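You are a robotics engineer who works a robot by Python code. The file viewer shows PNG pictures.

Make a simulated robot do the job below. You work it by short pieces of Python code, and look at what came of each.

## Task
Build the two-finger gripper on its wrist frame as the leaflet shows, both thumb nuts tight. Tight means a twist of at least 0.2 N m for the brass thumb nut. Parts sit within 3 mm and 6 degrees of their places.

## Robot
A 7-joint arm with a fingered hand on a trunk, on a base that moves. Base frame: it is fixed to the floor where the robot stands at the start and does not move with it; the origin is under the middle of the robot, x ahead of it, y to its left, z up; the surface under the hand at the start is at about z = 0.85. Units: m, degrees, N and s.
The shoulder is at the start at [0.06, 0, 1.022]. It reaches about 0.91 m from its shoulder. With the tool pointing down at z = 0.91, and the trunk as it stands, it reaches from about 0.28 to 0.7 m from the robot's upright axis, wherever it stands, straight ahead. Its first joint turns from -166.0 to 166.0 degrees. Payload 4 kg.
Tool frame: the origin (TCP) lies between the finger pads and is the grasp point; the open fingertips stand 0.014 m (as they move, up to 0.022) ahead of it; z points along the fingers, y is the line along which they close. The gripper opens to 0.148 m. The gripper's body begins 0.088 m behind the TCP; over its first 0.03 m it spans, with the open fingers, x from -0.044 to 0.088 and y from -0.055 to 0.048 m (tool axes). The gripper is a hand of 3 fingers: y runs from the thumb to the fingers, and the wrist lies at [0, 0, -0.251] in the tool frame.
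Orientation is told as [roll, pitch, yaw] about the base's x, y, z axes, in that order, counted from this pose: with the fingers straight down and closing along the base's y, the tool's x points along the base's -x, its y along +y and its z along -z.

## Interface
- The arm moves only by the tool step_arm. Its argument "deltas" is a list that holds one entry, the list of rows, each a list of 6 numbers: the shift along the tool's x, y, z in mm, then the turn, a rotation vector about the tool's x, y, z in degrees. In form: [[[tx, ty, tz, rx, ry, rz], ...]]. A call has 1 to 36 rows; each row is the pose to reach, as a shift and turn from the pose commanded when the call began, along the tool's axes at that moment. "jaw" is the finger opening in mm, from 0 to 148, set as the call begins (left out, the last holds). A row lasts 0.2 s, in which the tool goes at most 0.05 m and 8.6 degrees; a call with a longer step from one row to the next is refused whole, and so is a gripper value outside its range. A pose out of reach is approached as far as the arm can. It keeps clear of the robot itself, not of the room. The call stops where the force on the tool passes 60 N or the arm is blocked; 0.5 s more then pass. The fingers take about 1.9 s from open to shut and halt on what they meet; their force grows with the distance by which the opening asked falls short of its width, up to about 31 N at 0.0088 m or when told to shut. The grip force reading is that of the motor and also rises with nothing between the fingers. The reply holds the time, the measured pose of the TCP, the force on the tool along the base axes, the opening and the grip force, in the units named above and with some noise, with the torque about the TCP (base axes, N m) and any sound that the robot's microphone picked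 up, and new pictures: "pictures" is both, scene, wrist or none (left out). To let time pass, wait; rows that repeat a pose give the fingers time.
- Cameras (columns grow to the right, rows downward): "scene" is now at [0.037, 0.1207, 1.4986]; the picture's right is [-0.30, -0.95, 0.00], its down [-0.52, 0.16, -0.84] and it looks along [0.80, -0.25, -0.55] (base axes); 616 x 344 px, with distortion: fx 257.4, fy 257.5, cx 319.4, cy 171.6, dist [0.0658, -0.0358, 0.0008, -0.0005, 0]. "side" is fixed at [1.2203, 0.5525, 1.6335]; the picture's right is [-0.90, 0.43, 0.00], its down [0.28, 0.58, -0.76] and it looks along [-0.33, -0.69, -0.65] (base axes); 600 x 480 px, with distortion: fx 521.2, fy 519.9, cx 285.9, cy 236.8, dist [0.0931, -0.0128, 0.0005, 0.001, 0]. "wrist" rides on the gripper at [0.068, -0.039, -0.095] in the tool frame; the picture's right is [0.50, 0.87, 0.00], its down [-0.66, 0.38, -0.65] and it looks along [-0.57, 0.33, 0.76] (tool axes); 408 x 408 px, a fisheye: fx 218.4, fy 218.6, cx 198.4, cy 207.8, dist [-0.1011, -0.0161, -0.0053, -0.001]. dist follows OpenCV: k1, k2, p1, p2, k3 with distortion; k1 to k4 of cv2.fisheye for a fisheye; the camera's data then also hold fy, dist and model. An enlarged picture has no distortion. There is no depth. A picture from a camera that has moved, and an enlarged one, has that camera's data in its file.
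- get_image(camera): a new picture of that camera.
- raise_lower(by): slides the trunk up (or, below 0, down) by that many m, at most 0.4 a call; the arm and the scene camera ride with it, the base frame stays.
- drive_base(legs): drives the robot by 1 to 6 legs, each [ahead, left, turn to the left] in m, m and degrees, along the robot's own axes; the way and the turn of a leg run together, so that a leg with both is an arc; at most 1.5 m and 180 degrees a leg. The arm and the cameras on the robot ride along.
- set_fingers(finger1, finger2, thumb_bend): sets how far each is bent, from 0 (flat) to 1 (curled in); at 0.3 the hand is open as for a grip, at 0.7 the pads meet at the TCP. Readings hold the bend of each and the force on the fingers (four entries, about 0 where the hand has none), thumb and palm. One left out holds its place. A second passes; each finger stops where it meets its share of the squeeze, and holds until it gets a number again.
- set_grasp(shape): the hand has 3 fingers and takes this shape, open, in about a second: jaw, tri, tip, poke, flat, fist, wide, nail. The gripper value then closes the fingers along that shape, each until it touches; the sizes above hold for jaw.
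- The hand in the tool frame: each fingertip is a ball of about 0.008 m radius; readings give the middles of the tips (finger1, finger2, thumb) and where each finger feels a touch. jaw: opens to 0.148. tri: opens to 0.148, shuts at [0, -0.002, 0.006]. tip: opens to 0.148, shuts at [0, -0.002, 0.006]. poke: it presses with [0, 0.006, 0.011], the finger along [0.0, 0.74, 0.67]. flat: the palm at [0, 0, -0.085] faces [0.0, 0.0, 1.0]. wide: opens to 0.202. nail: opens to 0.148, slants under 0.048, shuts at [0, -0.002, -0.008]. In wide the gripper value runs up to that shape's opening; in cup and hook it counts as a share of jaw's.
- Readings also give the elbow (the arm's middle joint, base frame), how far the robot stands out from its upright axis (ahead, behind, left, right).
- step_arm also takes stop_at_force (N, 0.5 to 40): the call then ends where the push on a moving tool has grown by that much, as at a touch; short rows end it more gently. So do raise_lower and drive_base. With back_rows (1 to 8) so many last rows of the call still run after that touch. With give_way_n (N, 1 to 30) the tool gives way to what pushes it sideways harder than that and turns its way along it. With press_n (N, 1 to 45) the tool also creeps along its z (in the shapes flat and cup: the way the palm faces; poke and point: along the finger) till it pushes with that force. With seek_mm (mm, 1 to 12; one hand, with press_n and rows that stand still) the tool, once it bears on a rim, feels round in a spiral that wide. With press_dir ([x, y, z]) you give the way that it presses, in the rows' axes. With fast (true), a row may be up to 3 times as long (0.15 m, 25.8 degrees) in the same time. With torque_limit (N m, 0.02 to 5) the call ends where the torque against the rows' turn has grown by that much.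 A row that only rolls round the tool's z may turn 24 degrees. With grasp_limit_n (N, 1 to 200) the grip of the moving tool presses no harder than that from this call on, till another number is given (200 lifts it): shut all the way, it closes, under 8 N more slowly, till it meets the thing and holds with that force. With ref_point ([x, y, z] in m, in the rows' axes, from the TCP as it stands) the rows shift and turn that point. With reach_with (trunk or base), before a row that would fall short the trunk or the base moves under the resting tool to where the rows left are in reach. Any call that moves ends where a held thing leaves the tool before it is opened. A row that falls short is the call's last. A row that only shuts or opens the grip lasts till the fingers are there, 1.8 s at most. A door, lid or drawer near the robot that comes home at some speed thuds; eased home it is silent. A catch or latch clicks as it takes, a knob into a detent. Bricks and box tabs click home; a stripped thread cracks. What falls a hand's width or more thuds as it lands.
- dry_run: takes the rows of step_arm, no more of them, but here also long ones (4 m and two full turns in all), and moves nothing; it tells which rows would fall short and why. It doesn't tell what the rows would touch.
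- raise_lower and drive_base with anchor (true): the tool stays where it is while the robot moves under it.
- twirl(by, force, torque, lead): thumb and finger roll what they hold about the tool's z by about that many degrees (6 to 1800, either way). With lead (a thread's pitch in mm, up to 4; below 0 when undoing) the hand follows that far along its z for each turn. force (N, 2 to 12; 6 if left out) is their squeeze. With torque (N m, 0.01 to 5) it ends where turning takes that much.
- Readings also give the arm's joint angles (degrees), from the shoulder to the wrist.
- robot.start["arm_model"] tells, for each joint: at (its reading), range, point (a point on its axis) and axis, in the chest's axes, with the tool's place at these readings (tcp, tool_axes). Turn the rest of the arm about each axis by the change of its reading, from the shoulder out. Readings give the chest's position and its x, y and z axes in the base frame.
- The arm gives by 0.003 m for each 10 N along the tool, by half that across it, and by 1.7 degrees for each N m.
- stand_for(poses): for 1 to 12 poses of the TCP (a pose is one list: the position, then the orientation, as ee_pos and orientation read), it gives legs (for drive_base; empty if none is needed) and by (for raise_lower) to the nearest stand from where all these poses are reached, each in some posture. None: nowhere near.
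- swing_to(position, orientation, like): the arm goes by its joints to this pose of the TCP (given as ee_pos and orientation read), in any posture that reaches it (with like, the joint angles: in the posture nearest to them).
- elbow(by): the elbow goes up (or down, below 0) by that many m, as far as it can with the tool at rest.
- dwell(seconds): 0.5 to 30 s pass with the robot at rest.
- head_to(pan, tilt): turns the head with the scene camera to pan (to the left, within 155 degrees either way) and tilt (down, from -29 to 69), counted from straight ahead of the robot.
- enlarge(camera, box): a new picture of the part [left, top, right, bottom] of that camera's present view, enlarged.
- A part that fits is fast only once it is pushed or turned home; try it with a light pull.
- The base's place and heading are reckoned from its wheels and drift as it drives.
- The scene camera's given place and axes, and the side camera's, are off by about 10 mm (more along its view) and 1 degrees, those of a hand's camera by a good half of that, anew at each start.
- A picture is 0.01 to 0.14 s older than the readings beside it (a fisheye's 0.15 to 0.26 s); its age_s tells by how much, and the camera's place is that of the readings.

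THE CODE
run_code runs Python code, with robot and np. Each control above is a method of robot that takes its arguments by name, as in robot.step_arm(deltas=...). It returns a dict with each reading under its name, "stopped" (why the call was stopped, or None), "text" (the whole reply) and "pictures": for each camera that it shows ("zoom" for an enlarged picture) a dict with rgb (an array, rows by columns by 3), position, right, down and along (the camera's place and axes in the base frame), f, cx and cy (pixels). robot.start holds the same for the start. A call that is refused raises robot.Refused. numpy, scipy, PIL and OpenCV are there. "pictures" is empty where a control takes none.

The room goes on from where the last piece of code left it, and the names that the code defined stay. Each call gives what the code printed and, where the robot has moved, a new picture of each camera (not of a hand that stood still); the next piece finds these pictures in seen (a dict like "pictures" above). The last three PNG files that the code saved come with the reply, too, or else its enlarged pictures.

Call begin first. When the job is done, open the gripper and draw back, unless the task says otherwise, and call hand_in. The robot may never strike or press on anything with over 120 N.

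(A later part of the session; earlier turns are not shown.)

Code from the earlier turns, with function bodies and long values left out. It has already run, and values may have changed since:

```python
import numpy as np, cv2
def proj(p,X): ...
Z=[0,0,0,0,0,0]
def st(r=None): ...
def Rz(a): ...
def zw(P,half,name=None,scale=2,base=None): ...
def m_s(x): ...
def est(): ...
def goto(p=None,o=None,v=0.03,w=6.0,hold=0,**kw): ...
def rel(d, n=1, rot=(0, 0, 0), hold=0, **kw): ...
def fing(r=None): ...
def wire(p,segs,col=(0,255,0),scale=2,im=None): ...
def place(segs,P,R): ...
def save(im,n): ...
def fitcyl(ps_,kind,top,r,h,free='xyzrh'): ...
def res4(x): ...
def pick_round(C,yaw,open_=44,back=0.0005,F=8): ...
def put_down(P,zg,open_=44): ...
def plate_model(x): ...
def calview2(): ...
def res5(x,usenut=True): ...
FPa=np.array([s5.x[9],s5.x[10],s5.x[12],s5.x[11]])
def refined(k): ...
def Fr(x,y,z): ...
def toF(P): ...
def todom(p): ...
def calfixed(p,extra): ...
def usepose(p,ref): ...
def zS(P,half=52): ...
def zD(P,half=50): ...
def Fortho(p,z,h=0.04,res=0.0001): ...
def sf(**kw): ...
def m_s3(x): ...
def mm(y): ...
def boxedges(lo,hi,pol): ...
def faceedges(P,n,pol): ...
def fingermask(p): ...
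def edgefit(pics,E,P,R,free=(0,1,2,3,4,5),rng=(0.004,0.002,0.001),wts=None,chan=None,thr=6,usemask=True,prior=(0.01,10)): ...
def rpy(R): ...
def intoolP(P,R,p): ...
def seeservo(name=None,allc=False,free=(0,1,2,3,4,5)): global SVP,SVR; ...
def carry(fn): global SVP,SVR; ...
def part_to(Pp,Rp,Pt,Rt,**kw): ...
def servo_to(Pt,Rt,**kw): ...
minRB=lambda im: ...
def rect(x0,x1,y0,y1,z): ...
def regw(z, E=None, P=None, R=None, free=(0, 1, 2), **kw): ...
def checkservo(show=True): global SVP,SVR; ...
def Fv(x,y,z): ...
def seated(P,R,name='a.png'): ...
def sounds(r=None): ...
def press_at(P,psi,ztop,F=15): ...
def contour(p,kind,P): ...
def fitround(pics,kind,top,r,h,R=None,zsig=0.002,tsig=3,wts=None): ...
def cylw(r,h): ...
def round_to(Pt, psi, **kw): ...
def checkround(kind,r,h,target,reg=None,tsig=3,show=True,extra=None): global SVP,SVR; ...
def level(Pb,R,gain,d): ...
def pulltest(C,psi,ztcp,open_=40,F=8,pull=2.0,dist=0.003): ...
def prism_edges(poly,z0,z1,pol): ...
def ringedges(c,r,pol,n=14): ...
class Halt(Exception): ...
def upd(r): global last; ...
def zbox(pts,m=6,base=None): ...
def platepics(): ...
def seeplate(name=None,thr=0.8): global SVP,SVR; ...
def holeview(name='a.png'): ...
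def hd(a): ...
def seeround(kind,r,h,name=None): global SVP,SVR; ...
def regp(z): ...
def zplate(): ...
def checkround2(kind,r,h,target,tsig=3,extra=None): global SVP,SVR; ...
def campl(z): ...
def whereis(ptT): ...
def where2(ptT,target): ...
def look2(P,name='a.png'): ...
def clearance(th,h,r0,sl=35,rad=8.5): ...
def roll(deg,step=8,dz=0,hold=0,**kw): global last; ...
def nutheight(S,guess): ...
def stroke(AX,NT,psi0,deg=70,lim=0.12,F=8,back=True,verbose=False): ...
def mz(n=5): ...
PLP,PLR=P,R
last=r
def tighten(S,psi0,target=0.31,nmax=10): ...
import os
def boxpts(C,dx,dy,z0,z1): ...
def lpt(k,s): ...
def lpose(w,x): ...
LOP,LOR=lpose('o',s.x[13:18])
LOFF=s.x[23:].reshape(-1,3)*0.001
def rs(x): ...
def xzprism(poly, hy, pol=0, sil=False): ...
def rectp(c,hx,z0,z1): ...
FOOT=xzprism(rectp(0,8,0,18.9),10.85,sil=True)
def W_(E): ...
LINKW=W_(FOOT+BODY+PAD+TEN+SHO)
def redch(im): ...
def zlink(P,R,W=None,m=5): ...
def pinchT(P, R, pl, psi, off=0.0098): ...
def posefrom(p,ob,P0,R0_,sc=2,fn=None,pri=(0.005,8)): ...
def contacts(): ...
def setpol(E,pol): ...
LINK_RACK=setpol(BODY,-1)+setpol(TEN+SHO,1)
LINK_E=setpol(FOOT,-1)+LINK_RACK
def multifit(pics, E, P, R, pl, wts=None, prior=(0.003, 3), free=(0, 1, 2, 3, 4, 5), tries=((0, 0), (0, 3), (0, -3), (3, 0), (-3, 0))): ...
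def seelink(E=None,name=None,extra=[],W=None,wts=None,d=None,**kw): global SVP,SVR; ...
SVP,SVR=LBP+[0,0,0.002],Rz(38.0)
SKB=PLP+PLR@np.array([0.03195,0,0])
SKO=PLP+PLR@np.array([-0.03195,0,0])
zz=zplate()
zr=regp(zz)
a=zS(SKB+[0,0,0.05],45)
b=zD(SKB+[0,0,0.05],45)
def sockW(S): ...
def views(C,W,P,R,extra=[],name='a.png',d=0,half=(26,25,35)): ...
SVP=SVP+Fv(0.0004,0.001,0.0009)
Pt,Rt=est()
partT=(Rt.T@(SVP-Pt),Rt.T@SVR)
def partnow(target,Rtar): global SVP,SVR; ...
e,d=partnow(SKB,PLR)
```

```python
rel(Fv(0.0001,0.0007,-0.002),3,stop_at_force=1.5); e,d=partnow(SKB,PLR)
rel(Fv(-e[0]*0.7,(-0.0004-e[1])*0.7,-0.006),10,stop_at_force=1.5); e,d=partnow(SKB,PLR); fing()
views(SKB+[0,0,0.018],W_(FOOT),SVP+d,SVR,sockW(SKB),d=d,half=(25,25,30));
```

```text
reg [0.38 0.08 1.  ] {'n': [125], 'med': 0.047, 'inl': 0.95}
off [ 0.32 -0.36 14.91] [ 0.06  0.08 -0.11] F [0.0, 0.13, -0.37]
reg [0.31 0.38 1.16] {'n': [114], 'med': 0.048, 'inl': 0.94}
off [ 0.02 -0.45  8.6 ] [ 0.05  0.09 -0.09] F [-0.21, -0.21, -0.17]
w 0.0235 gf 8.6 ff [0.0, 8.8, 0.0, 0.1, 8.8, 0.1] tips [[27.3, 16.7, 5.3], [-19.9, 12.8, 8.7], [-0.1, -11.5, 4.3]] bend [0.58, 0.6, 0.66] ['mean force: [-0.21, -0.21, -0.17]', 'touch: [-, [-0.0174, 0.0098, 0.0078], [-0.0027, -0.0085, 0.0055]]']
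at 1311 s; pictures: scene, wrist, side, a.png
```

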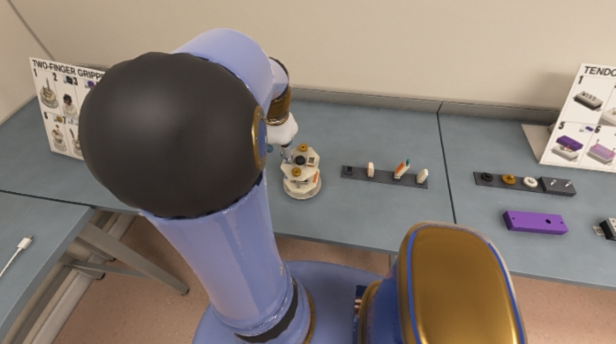

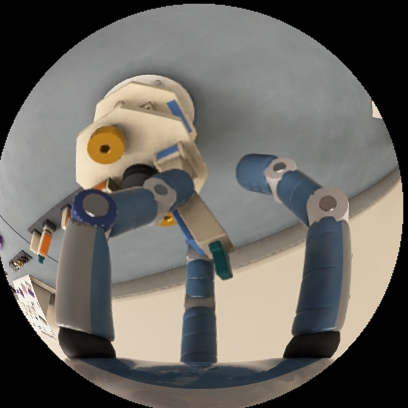

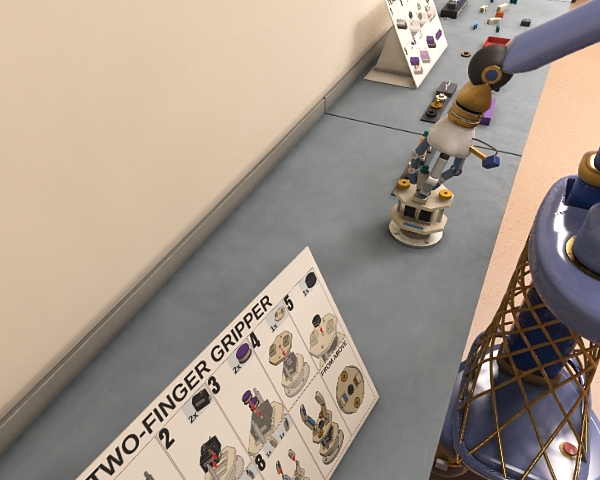

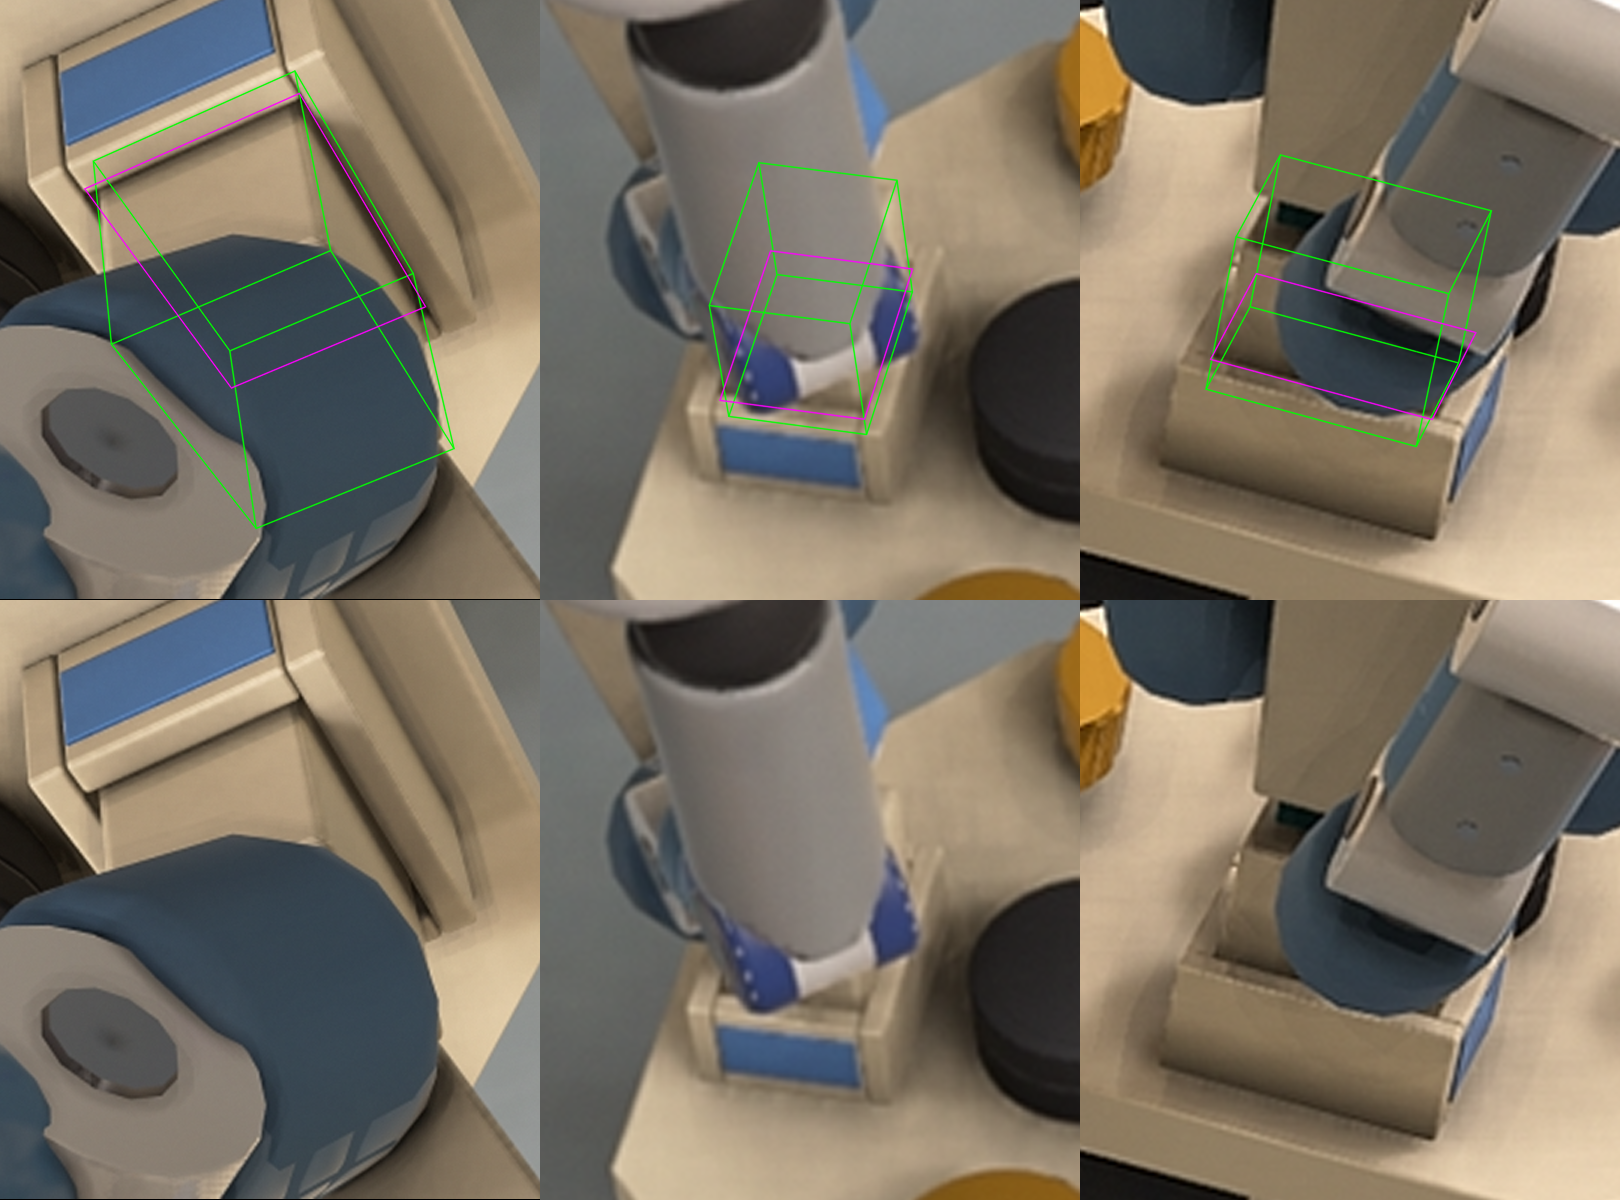

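```python
rel(Fv(0,0,-0.013),20,stop_at_force=4); print(sounds()); e,d=partnow(SKB,PLR); fing()
z=seelink(LINK_RACK,'a.png',d=d); print('foot',Rz(-FPa[3])@(SVP+d-SKB)*1000)
```

```text
STOPPED: stopped in row 19: the force on the tool changed by as much as was ask
>>> heard: snap at 1314.8
['touch: [-, [-0.0174, 0.0088, 0.0077], [-0.0027, -0.0077, 0.0041]]', 'heard: snap', "stopped in row 19: the force on the tool changed by as much as was asked; the commanded pose now lies on the row's line, as far along as the tool got"]
reg [-0.11  0.07  1.25] {'n': [114], 'med': 0.042, 'inl': 0.96}
off [-0.08 -0.2  -0.26] [ 0.06  0.11 -0.12] F [-0.84, 2.2, 1.47]
w 0.0232 gf 9.2 ff [0.0, 8.2, 0.0, 0.0, 10.6, 0.0] tips [[27.3, 16.7, 5.3], [-21.3, 13.7, 8.3], [-0.4, -11.7, 2.8]] bend [0.58, 0.6, 0.66] ['mean force: [-0.84, 2.2, 1.47]', 'touch: [-, [-0.0173, 0.0089, 0.0078], [-0.0035, -0.0087, 0.0047]]']
part [ 0.5679 -0.1536  0.961 ] rpy [-0.5   0.1  -0.43] in tool [-13.47 -10.46  46.57] {'n': [54], 'med': 0.043, 'inl': 0.95}
foot [-0.1196 -3.2798 -0.7282]
at 1315 s; pictures: scene, wrist, side, a.png
```

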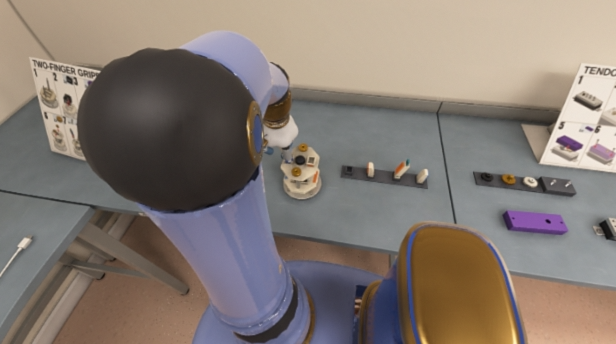

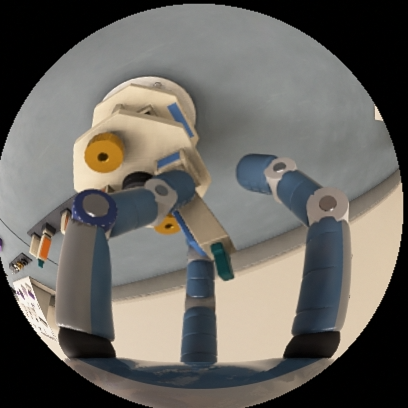

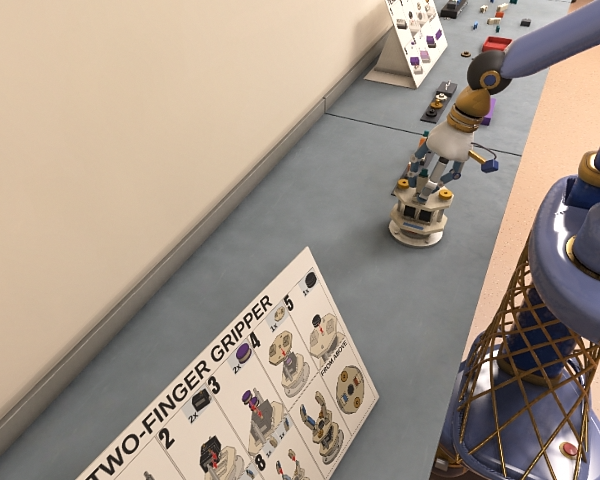

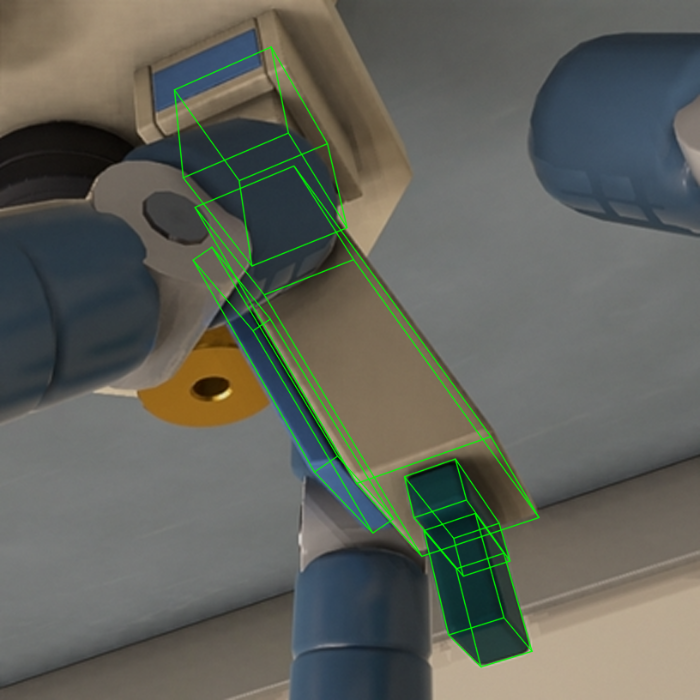

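```python
def pull(F=4,dist=0.004):
    upd(robot.dwell(seconds=0.5)); f0=np.array(last['mean force']); z0=est()[0][2]
    rel([0,0,dist],8,stop_at_force=F); upd(robot.dwell(seconds=0.5)); f1=np.array(last['mean force']); dz=est()[0][2]-z0
    print('pull: force',f0,'->',f1,'rise %.1f mm'%(dz*1000))
pull(5)
rel([0,0,-0.0005],1)
sf(finger2=0.555,thumb_bend=0.60); fing()
sf(finger2=0.54,thumb_bend=0.585); fing()
rel([0,0,0.07],14,stop_at_force=2.5); st(); fing()
goto(est()[0]+[0,0,0.01],[0,0,-112],w=3); upd(robot.dwell(seconds=0.5))
a=zS(SKB+[0,0,0.04],55); b=zD(SKB+[0,0,0.04],50)
save(np.hstack([cv2.resize(wire(p,place(LINKW,SKB,PLR)),(int(700*p['rgb'].shape[1]/p['rgb'].shape[0]),700)) for p in (a,b)]),'c.png')
```

```text
STOPPED: stopped in row 8: the force on the tool changed by as much as was aske
pull: force [-1.01  2.31  1.28] -> [-0.05 -0.02 -1.53] rise 1.8 mm
w 0.0351 gf 0.0 ff [0.1, 0.0, 0.1, 0.0, 0.0, 0.1] tips [[27.3, 16.7, 5.3], [-30.0, 18.1, 5.5], [0.2, -26.7, 6.2]] bend [0.58, 0.55, 0.6] ['mean force: [0.14, 0.36, -0.21]']
w 0.0383 gf 0.1 ff [0.1, 0.1, 0.0, 0.0, 0.0, 0.0] tips [[27.3, 16.7, 5.3], [-31.5, 19.2, 6.2], [0.8, -30.8, 5.2]] bend [0.58, 0.54, 0.58] ['mean force: [0.01, -0.25, 0.02]']
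t 1324.2 pos [0.5716, -0.1357, 1.0777] ori [14.2, -4.0, -106.0] F [-0.2, -0.1, 1.2] M [-0.01, 0.02, 0.01] w 0.0383 gf 0.0 q [43.0, -8.4, -34.6, 118.4, -3.3, 53.8, -22.5]
w 0.0383 gf 0.0 ff [0.0, 0.0, 0.0, 0.0, 0.0, 0.0] tips [[27.3, 16.7, 5.3], [-31.5, 19.2, 6.2], [0.8, -30.8, 5.2]] bend [0.58, 0.54, 0.58] []
at 1326 s; pictures: scene, wrist, side
```

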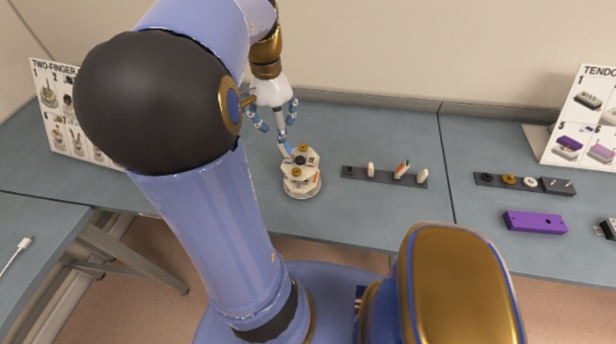

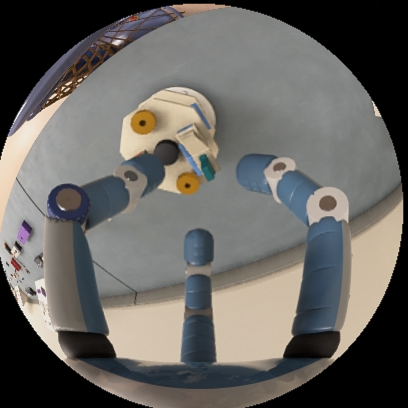

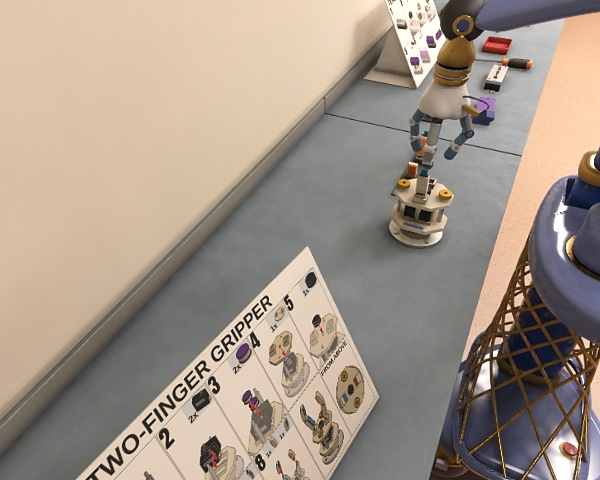

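```python
def side2(pics,W,name,h=600):
    save(np.hstack([cv2.resize(wire(p,W),(int(h*p['rgb'].shape[1]/p['rgb'].shape[0]),h)) for p in pics]),name)
side2((a,b),place(LINKW,SKB,PLR),'c.png')
P,R,i=edgefit([a,b],LINK_RACK,SKB,PLR,chan=redch,thr=12,rng=(0.002,0.001,0.0006),prior=(0.002,1)); print(Rz(-FPa[3])@(P-SKB)*1000,rpy(PLR.T@R),i)
psi=38.3-150; PLo=[0.0057,0,0.042]
T=pinchT(LOP,LOR,PLo,psi)
goto([T[0],T[1],1.085],[0,0,psi],jaw=46,v=0.03)
goto([T[0],T[1],0.968],[0,0,psi],v=0.015,stop_at_force=2); upd(robot.dwell(seconds=0.5)); st(); fing()
z=zlink(LOP,LOR); P,R,i=edgefit([z],LINK_RACK,LOP,LOR,free=(0,1,5),chan=redch,thr=10); print((P-LOP)*1000,rpy(R),i)
save(wire(z,place(LINKW,P,R)),'a.png')
```

```text
[ 0.0444  0.2071 -1.0077] [ 0.0443 -0.4237 -0.971 ] {'n': [50, 102], 'med': 0.082, 'inl': 0.87}
t 1334.9 pos [0.3584, -0.402, 0.9676] ori [-0.2, 0.0, -111.8] F [-0.5, 0.2, 0.4] M [0.01, 0.0, -0.02] w 0.0462 gf 0.0 q [93.6, 38.1, -41.2, 84.4, 25.8, 67.4, -78.4]
w 0.0462 gf 0.0 ff [0.0, 0.1, 0.1, 0.0, 0.1, 0.1] tips [[27.3, 16.7, 5.3], [-27.0, 15.7, 6.2], [0.8, -30.8, 5.2]] bend [0.58, 0.58, 0.58] ['mean force: [-0.13, -0.3, -0.19]']
[ 0.3679 -0.0383  0.    ] [   0.056     0.2264 -142.2647] {'n': [95], 'med': 0.117, 'inl': 0.67}
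at 1335 s; pictures: scene, wrist, side, c.png, a.png
```

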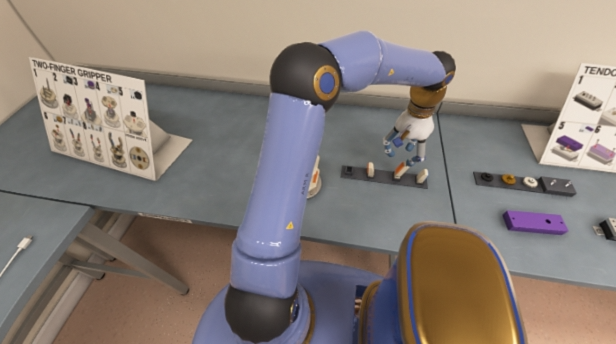

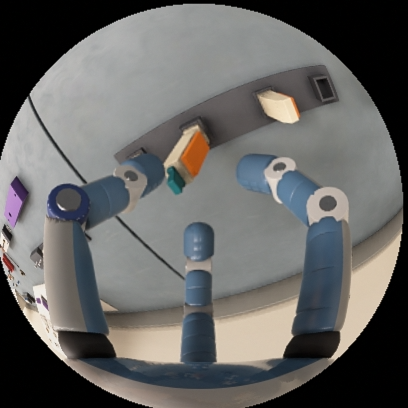

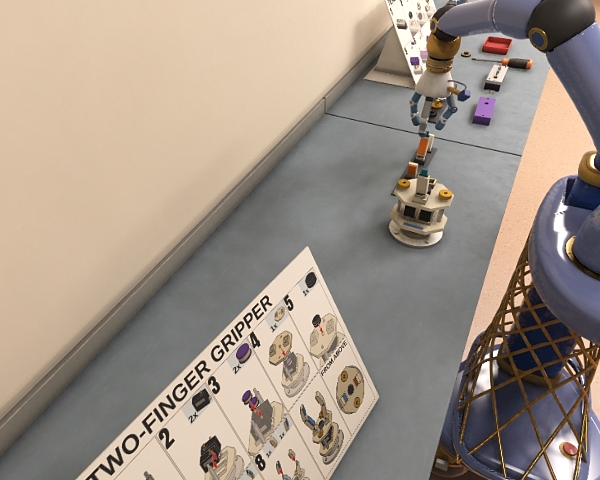

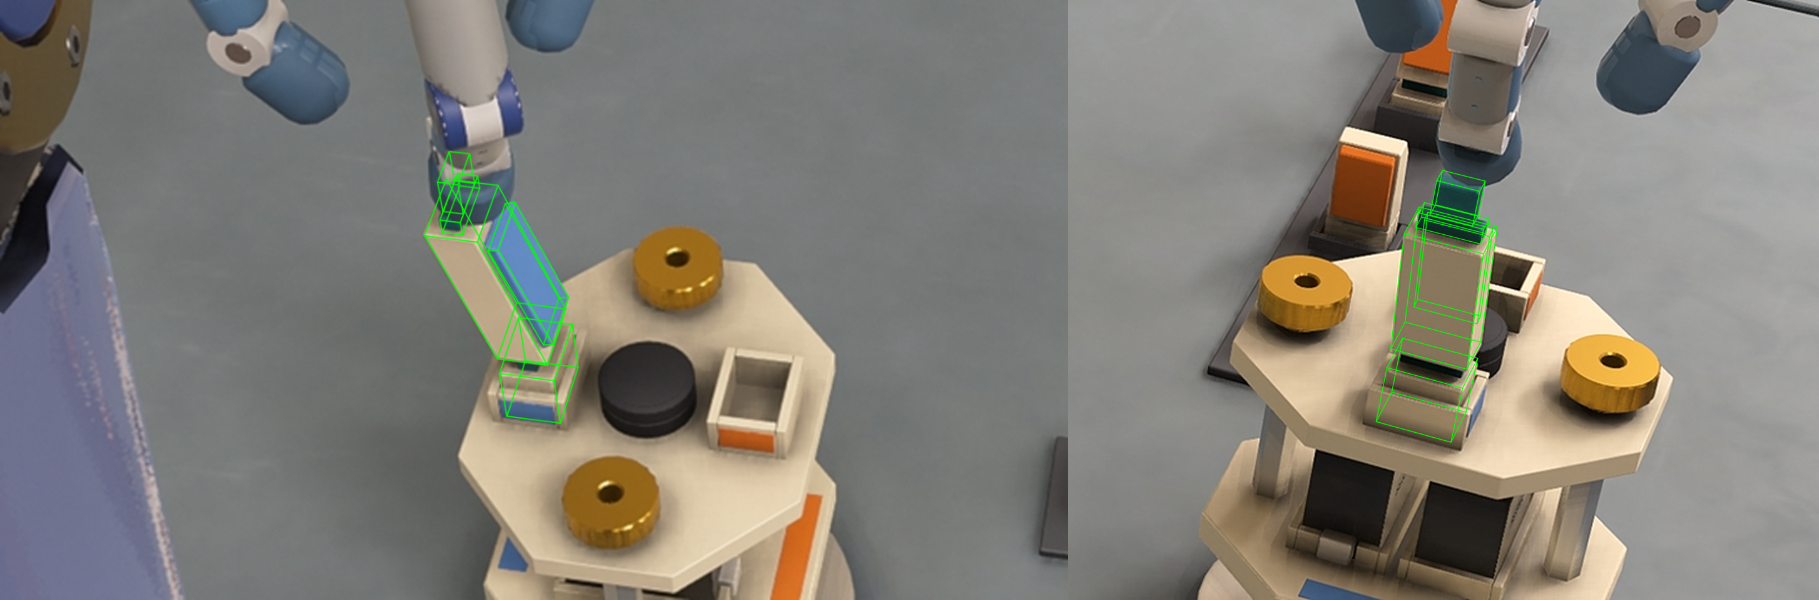

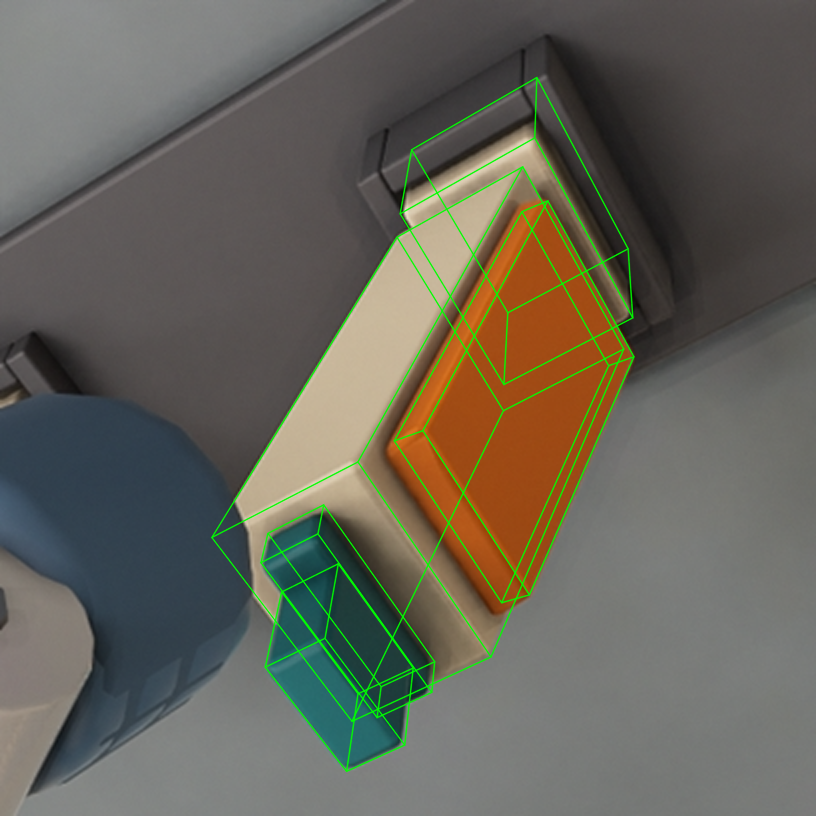

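```python
LOP,LOR=P,R; psi=rpy(LOR)[2]+180-150
T=pinchT(LOP,LOR,PLo,psi)
goto([T[0],T[1],0.93],[0,0,psi],v=0.008,stop_at_force=1.5); fing()
assert not last.get('stopped')
goto(T,[0,0,psi],v=0.008,stop_at_force=1.5); upd(robot.dwell(seconds=0.5)); st(); fing()
z=zlink(LOP,LOR); P,R,i=edgefit([z],LINK_RACK,LOP,LOR,free=(0,1,2,5),chan=redch,thr=10); print((P-LOP)*1000,rpy(R),i)
sh=pinchT(P,R,PLo,psi)-z['tcp']; print('want tcp shift (frame axes)',Rz(-FPa[3])@sh*1000)
LOP,LOR=P,R; SVP,SVR=P.copy(),R.copy()
upd(robot.step_arm(deltas=[[Z]],grasp_limit_n=12))
for bnd in (0.615,0.628):
    sf(finger2=bnd,thumb_bend=bnd); fing(); z=seelink(LINK_RACK,'a.png')
```

```text
w 0.0462 gf 0.0 ff [0.0, 0.0, 0.1, 0.0, 0.1, 0.0] tips [[27.3, 16.7, 5.3], [-27.0, 15.7, 6.2], [0.8, -30.8, 5.2]] bend [0.58, 0.58, 0.58] []
t 1339.0 pos [0.3596, -0.402, 0.9018] ori [0.1, 0.0, -112.3] F [0.0, 0.5, 0.2] M [0.02, -0.03, -0.01] w 0.0462 gf 0.0 q [94.1, 43.2, -39.5, 89.2, 30.6, 58.8, -81.5]
w 0.0462 gf 0.0 ff [0.0, 0.0, 0.0, 0.0, 0.0, 0.0] tips [[27.3, 16.7, 5.3], [-27.0, 15.7, 6.2], [0.8, -30.8, 5.2]] bend [0.58, 0.58, 0.58] ['mean force: [0.09, -0.07, 0.12]']
[-0.428   0.3047  0.3878] [   0.056     0.2264 -142.2603] {'n': [93], 'med': 0.03, 'inl': 0.76}
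want tcp shift (frame axes) [-0.5703  0.7009  0.381 ]
w 0.0334 gf 0.0 ff [0.1, 0.0, 0.0, 0.0, 0.0, 0.0] tips [[27.3, 16.7, 5.3], [-20.5, 12.2, 5.4], [-0.3, -25.1, 6.2]] bend [0.58, 0.61, 0.61] ['mean force: [0.15, 0.23, 0.1]']
part [ 0.3546 -0.4029  0.8531] rpy [ -1.79   1.38 178.69] in tool [-2.96 -3.41 48.45] {'n': [82], 'med': 0.065, 'inl': 0.98}
w 0.0319 gf 0.1 ff [0.0, 0.0, 0.0, 0.0, 0.1, 0.0] tips [[27.3, 16.7, 5.3], [-19.1, 12.0, 5.7], [0.2, -22.5, 5.6]] bend [0.58, 0.62, 0.62] ['mean force: [0.02, 0.21, -0.04]']
part [ 0.3545 -0.4028  0.8531] rpy [ -1.93   1.44 178.7 ] in tool [-2.88 -3.52 48.5 ] {'n': [76], 'med': 0.063, 'inl': 0.98}
at 1341 s; pictures: scene, wrist, side, a.png
```

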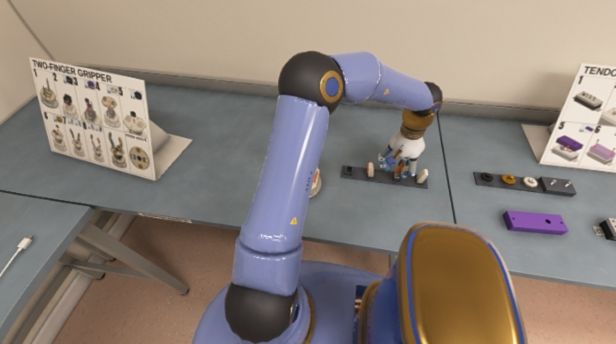

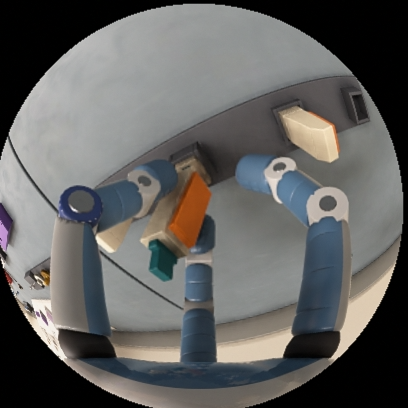

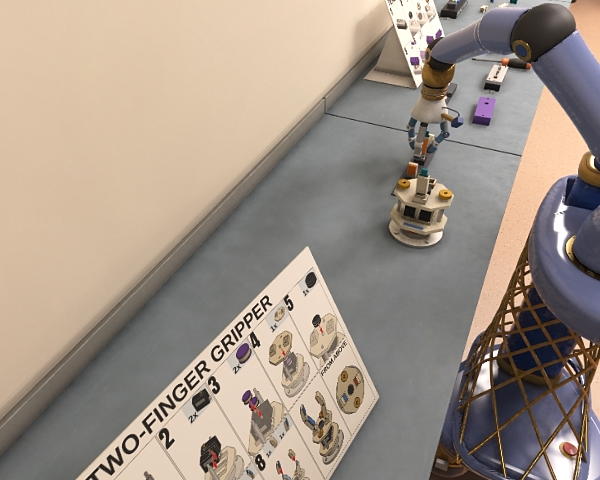

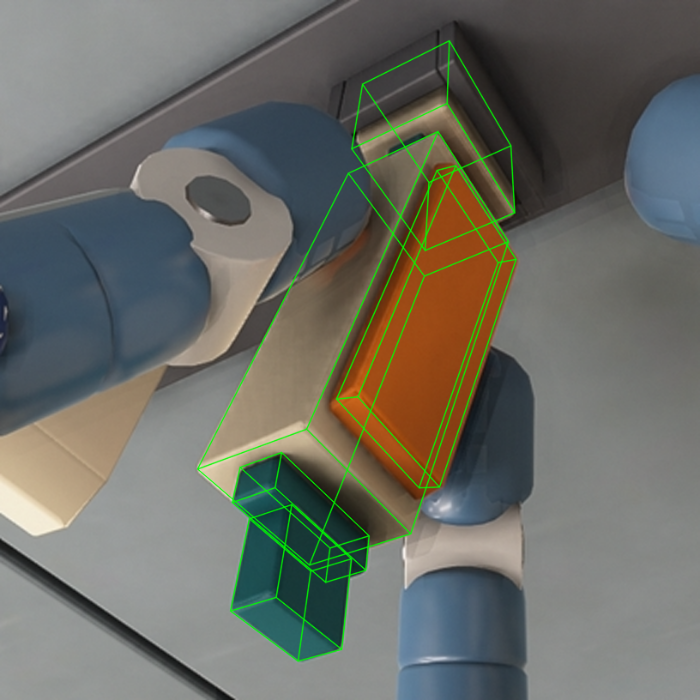

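```python
for bnd in (0.640,0.650,0.660,0.668):
    sf(finger2=bnd,thumb_bend=bnd); fing(); z=seelink(LINK_RACK,'a.png')
    if min(last['finger forces'][1],last['finger forces'][4])>5.0: break
contacts()
```

```text
w 0.0288 gf 4.5 ff [0.0, 4.2, 0.1, 0.0, 4.3, 0.0] tips [[27.3, 16.7, 5.3], [-17.7, 10.0, 5.9], [0.1, -18.8, 6.0]] bend [0.58, 0.64, 0.64] ['mean force: [-0.18, 0.0, 0.68]', 'touch: [-, [-0.0148, 0.005, 0.0064], [-0.0027, -0.014, 0.0058]]']
part [ 0.3554 -0.403   0.8529] rpy [ -1.99   0.52 178.77] in tool [-2.73 -2.67 48.73] {'n': [73], 'med': 0.057, 'inl': 0.96}
w 0.0275 gf 7.2 ff [0.1, 6.8, 0.0, 0.0, 8.0, 0.0] tips [[27.3, 16.7, 5.3], [-16.4, 11.1, 7.0], [0.4, -19.0, 6.2]] bend [0.58, 0.63, 0.65] ['mean force: [-1.18, 0.19, 1.75]', 'touch: [-, [-0.0142, 0.0054, 0.0064], [-0.0029, -0.0128, 0.0064]]']
part [ 0.3552 -0.4036  0.8526] rpy [ -2.84   0.43 178.95] in tool [-2.65 -2.06 49.15] {'n': [70], 'med': 0.055, 'inl': 0.99}
contact in part [ 5.7 10.2 43.4]
contact in part [  5.4 -11.2  42.3]
at 1343 s; pictures: scene, wrist, side, a.png
```

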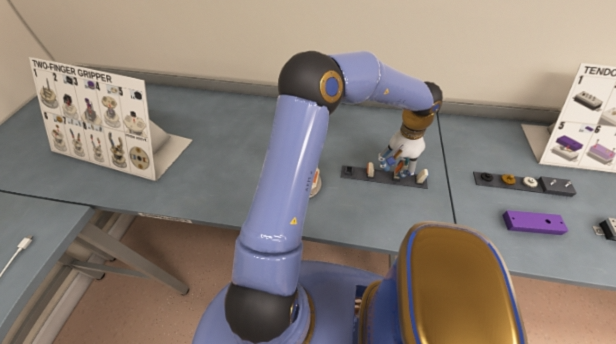

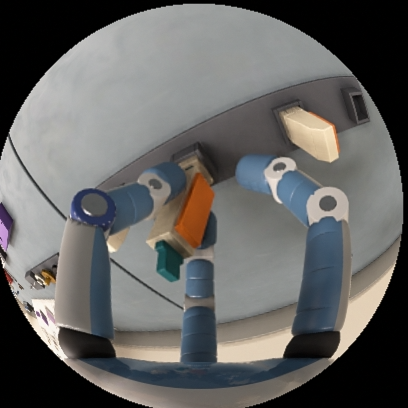

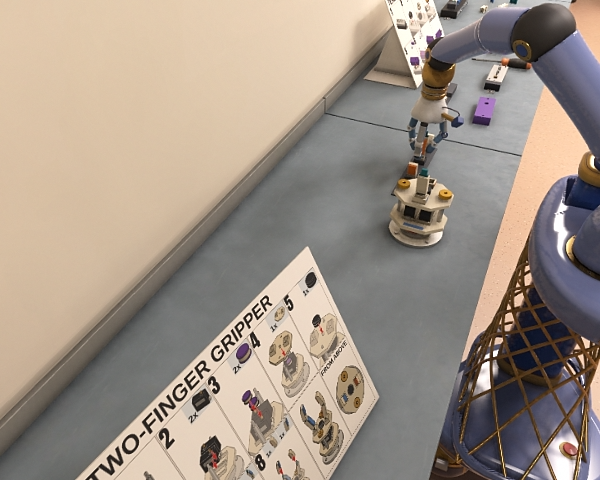

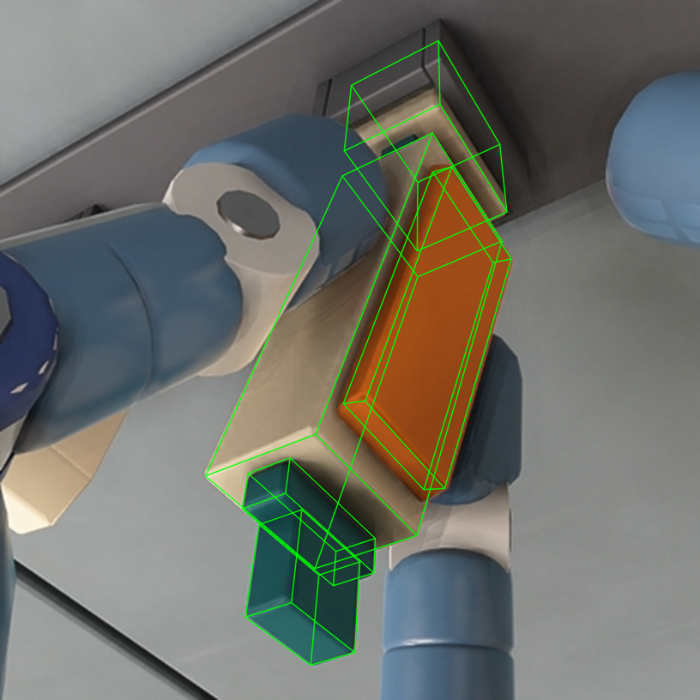

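```python
carry(lambda:rel([0,0,0.018],12,stop_at_force=4)); upd(robot.dwell(seconds=0.5)); st(); fing()
z=seelink(LINK_RACK); contacts()
carry(lambda:rel([0,0,0.02],6,stop_at_force=2.5)); upd(robot.dwell(seconds=1)); st(); fing()
z=seelink(LINK_E); upd(robot.dwell(seconds=3)); fing(); z=seelink(LINK_E,'a.png'); contacts()
a=zS(SVP+[0,0,0.03],40); a['position']=a['position']-LOFF[0]
b=zD(SVP+[0,0,0.04],40); b['position']=b['position']-LOFF[2]
side2((a,b),place(LINKW,SVP,SVR),'b.png')
```

```text
t 1346.5 pos [0.36, -0.4012, 0.919] ori [0.1, 0.0, -112.3] F [0.7, 0.2, 0.0] M [0.01, 0.0, 0.03] w 0.0271 gf 6.7 q [93.7, 41.7, -40.2, 88.3, 29.5, 61.0, -80.6]
w 0.0271 gf 6.7 ff [0.1, 6.8, 0.1, 0.1, 6.9, 0.1] tips [[27.3, 16.7, 5.3], [-16.4, 11.1, 7.0], [-0.1, -17.3, 6.1]] bend [0.58, 0.63, 0.65] ['mean force: [-0.16, 0.24, -0.12]', 'touch: [-, [-0.0138, 0.0058, 0.0074], [-0.0029, -0.0115, 0.0062]]']
part [ 0.3565 -0.4019  0.8714] rpy [ -5.08   0.6  176.85] in tool [-1.58 -2.63 48.03] {'n': [70], 'med': 0.076, 'inl': 1.0}
contact in part [ 5.2 10.  41.8]
contact in part [  5.5 -10.5  41.1]
t 1349.1 pos [0.3585, -0.4008, 0.9387] ori [0.1, 0.0, -112.3] F [-0.2, -0.8, -0.3] M [0.02, 0.01, -0.02] w 0.0271 gf 7.1 q [93.5, 40.2, -40.9, 87.1, 28.3, 63.4, -79.8]
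w 0.0271 gf 7.1 ff [0.0, 7.0, 0.0, 0.1, 6.9, 0.1] tips [[27.3, 16.7, 5.3], [-16.4, 11.1, 7.0], [-0.1, -17.3, 6.1]] bend [0.58, 0.63, 0.65] ['mean force: [-0.19, -0.15, -0.11]', 'touch: [-, [-0.0143, 0.0068, 0.0071], [-0.0025, -0.012, 0.0061]]']
part [ 0.3558 -0.4025  0.8925] rpy [ -2.03  -1.28 178.53] in tool [-2.65 -1.84 46.63] {'n': [81], 'med': 0.043, 'inl': 0.94}
w 0.0271 gf 6.6 ff [0.0, 6.9, 0.1, 0.1, 6.9, 0.1] tips [[27.3, 16.7, 5.3], [-16.4, 11.1, 7.0], [-0.1, -17.3, 6.1]] bend [0.58, 0.63, 0.65] ['mean force: [-0.01, -0.01, -0.1]', 'touch: [-, [-0.0142, 0.0066, 0.0078], [-0.0028, -0.0122, 0.0051]]']
part [ 0.3558 -0.4025  0.8925] rpy [ -1.94  -1.32 178.78] in tool [-2.66 -1.81 46.57] {'n': [84], 'med': 0.043, 'inl': 0.96}
contact in part [ 6.4 11.8 39.1]
contact in part [  6.5 -10.3  41. ]
at 1352 s; pictures: scene, wrist, side, a.png, b.png
```

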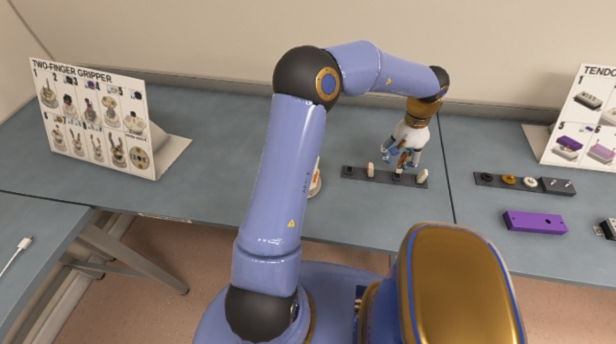

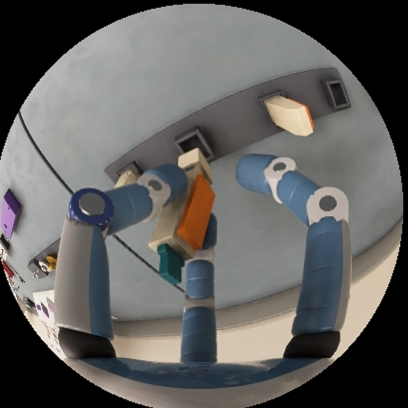

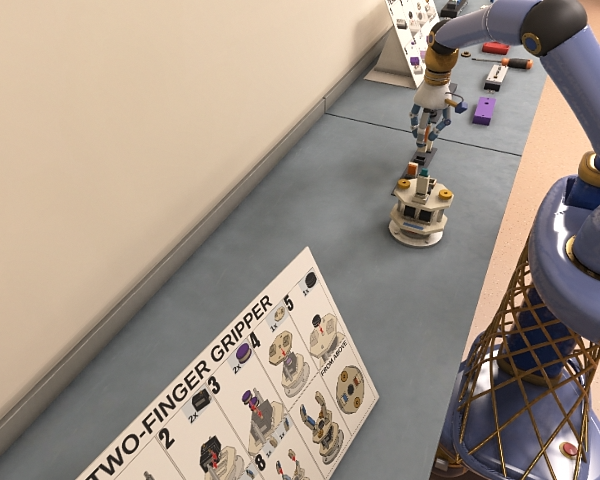

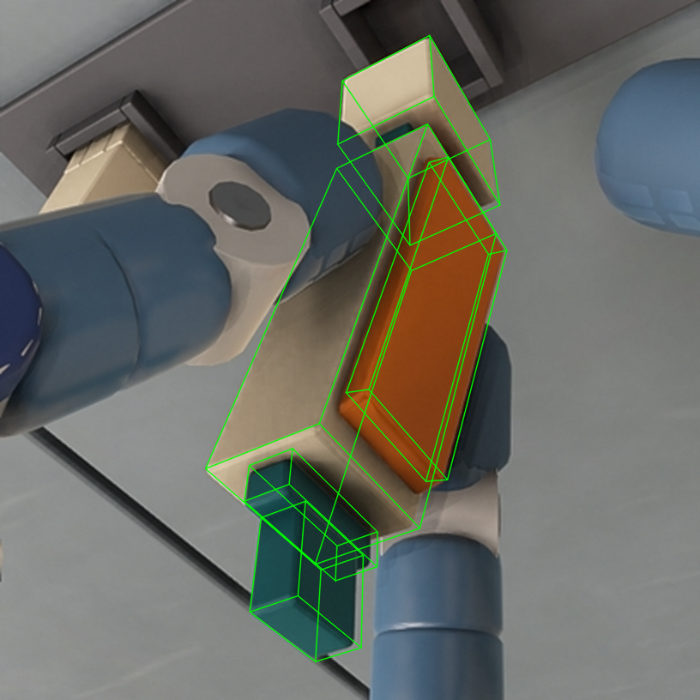

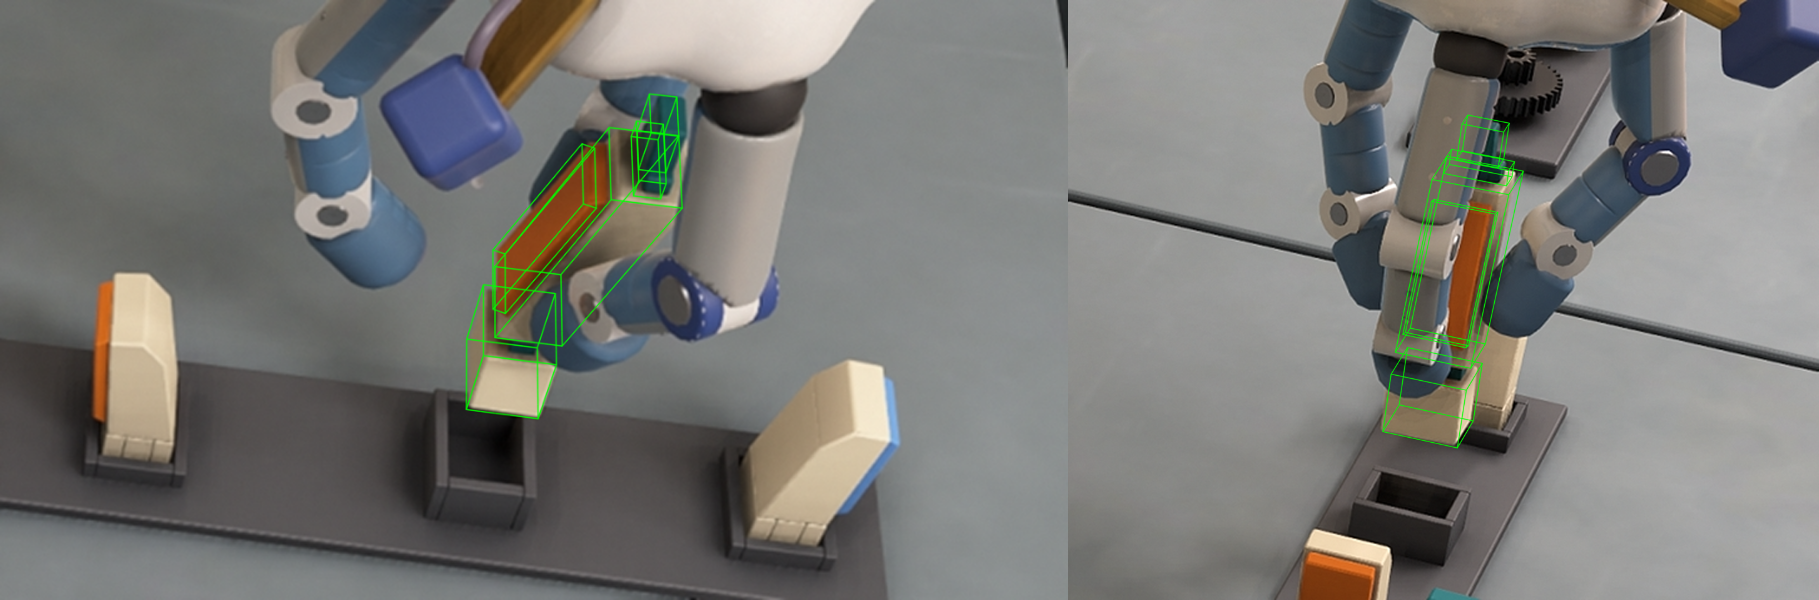

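```python
FOOT=xzprism(rectp(0,7.9,0,17.9),10.8,sil=True)
BODY=xzprism([(0.57-7.3,24.3),(0.57+7.3,24.3),(15.07+7.3,71.6),(15.07-7.3,71.6)],10.85,sil=True)
PAD=xzprism([(-8.6,31.5),(-5.7,31.0),(6.0,68.5),(3.1,68.2)],9.0,sil=True)
TEN=xzprism(rectp(15.2,2.75,76.5,87.5),5.8,sil=True); SHO=xzprism(rectp(15.2,2.75,71.6,76.3),8.8,sil=True)
LINKW=W_(FOOT+BODY+PAD+TEN+SHO)
LINK_RACK=setpol(BODY,-1)+setpol(TEN+SHO,1); LINK_E=setpol(FOOT,-1)+LINK_RACK; PL=[0.0057,0,0.041]
SVP=SVP+[0,0,0.0005]
z=seelink(LINK_E,tries=((0,0),))
sf(finger1=0.612); fing()
z=seelink(LINK_E,tries=((0,0),))
PLRo=PLR@Rz(180)
carry(lambda:part_to(SVP,SVR,np.array([SVP[0],SVP[1],1.0]),SVR,v=0.012,w=2)); fing()
carry(lambda:part_to(SVP,SVR,SKO+Fv(-0.06,0,0.038),PLRo,v=0.012,w=2)); upd(robot.dwell(seconds=0.5)); st(); fing()
zz=zplate(); zr=regp(zz); d=zr['position']-zz['position']
z=seelink(LINK_E,None,d=d); print('foot',Rz(-FPa[3])@(SVP+d-SKO)*1000)
a=zS(SVP+[0,0,0.04],50); b=zD(SVP+[0,0,0.04],50)
z=seelink(LINK_E,'a.png',d=d,extra=[a],wts=[1,0.7],tries=((0,0),)); print('foot',Rz(-FPa[3])@(SVP+d-SKO)*1000)
side2((b,),place(LINKW,SVP+d,SVR),'b.png',900)
```

```text
part [ 0.3559 -0.4023  0.8925] rpy [ -3.38  -0.19 177.45] in tool [-2.42 -1.88 46.59] {'n': [90], 'med': 0.068, 'inl': 0.93}
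w 0.0235 gf 7.0 ff [0.1, 7.1, 0.0, 0.0, 7.1, 0.1] tips [[21.2, 13.1, 5.9], [-17.3, 9.9, 6.0], [-0.3, -18.8, 7.1]] bend [0.61, 0.64, 0.65] ['mean force: [-0.03, 0.13, -0.23]', 'touch: [-, [-0.0141, 0.0049, 0.0058], [-0.003, -0.0144, 0.0069]]']
part [ 0.3549 -0.403   0.8926] rpy [   0.06   -1.12 -177.54] in tool [-3.48 -2.48 46.5 ] {'n': [65], 'med': 0.043, 'inl': 0.94}
w 0.0232 gf 6.7 ff [0.1, 7.1, 0.1, 0.0, 7.0, 0.0] tips [[21.2, 13.1, 5.9], [-17.3, 9.9, 6.0], [0.2, -18.0, 7.3]] bend [0.61, 0.63, 0.65] ['touch: [-, [-0.0141, 0.005, 0.0074], [-0.003, -0.0145, 0.0067]]']
t 1359.7 pos [0.4707, -0.2262, 1.0461] ori [0.5, 0.9, -114.5] F [-0.3, -0.2, -0.8] M [0.01, 0.02, -0.03] w 0.0232 gf 7.1 q [57.8, 8.3, -46.5, 108.4, 7.6, 66.3, -44.2]
w 0.0232 gf 7.1 ff [0.0, 7.0, 0.1, 0.0, 7.0, 0.0] tips [[21.2, 13.1, 5.9], [-17.3, 9.9, 6.0], [0.2, -18.0, 7.3]] bend [0.61, 0.63, 0.65] ['mean force: [0.34, -0.1, -0.03]', 'touch: [-, [-0.0135, 0.0044, 0.0072], [-0.0027, -0.0144, 0.0062]]']
reg [0.27 0.19 0.79] {'n': [200], 'med': 0.166, 'inl': 0.64}
part [ 0.4687 -0.2281  0.9999] rpy [ -0.03   0.81 175.63] in tool [-4.3  -1.11 47.55] {'n': [91], 'med': 0.067, 'inl': 0.96}
foot [-60.309   -1.8124  38.1755]
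part [ 0.4687 -0.2282  0.9999] rpy [  0.05   0.83 176.06] in tool [-4.37 -1.05 47.59] {'n': [96, 31], 'med': 0.076, 'inl': 0.87}
foot [-60.3443  -1.8966  38.129 ]
at 1360 s; pictures: scene, wrist, side, a.png, b.png
```

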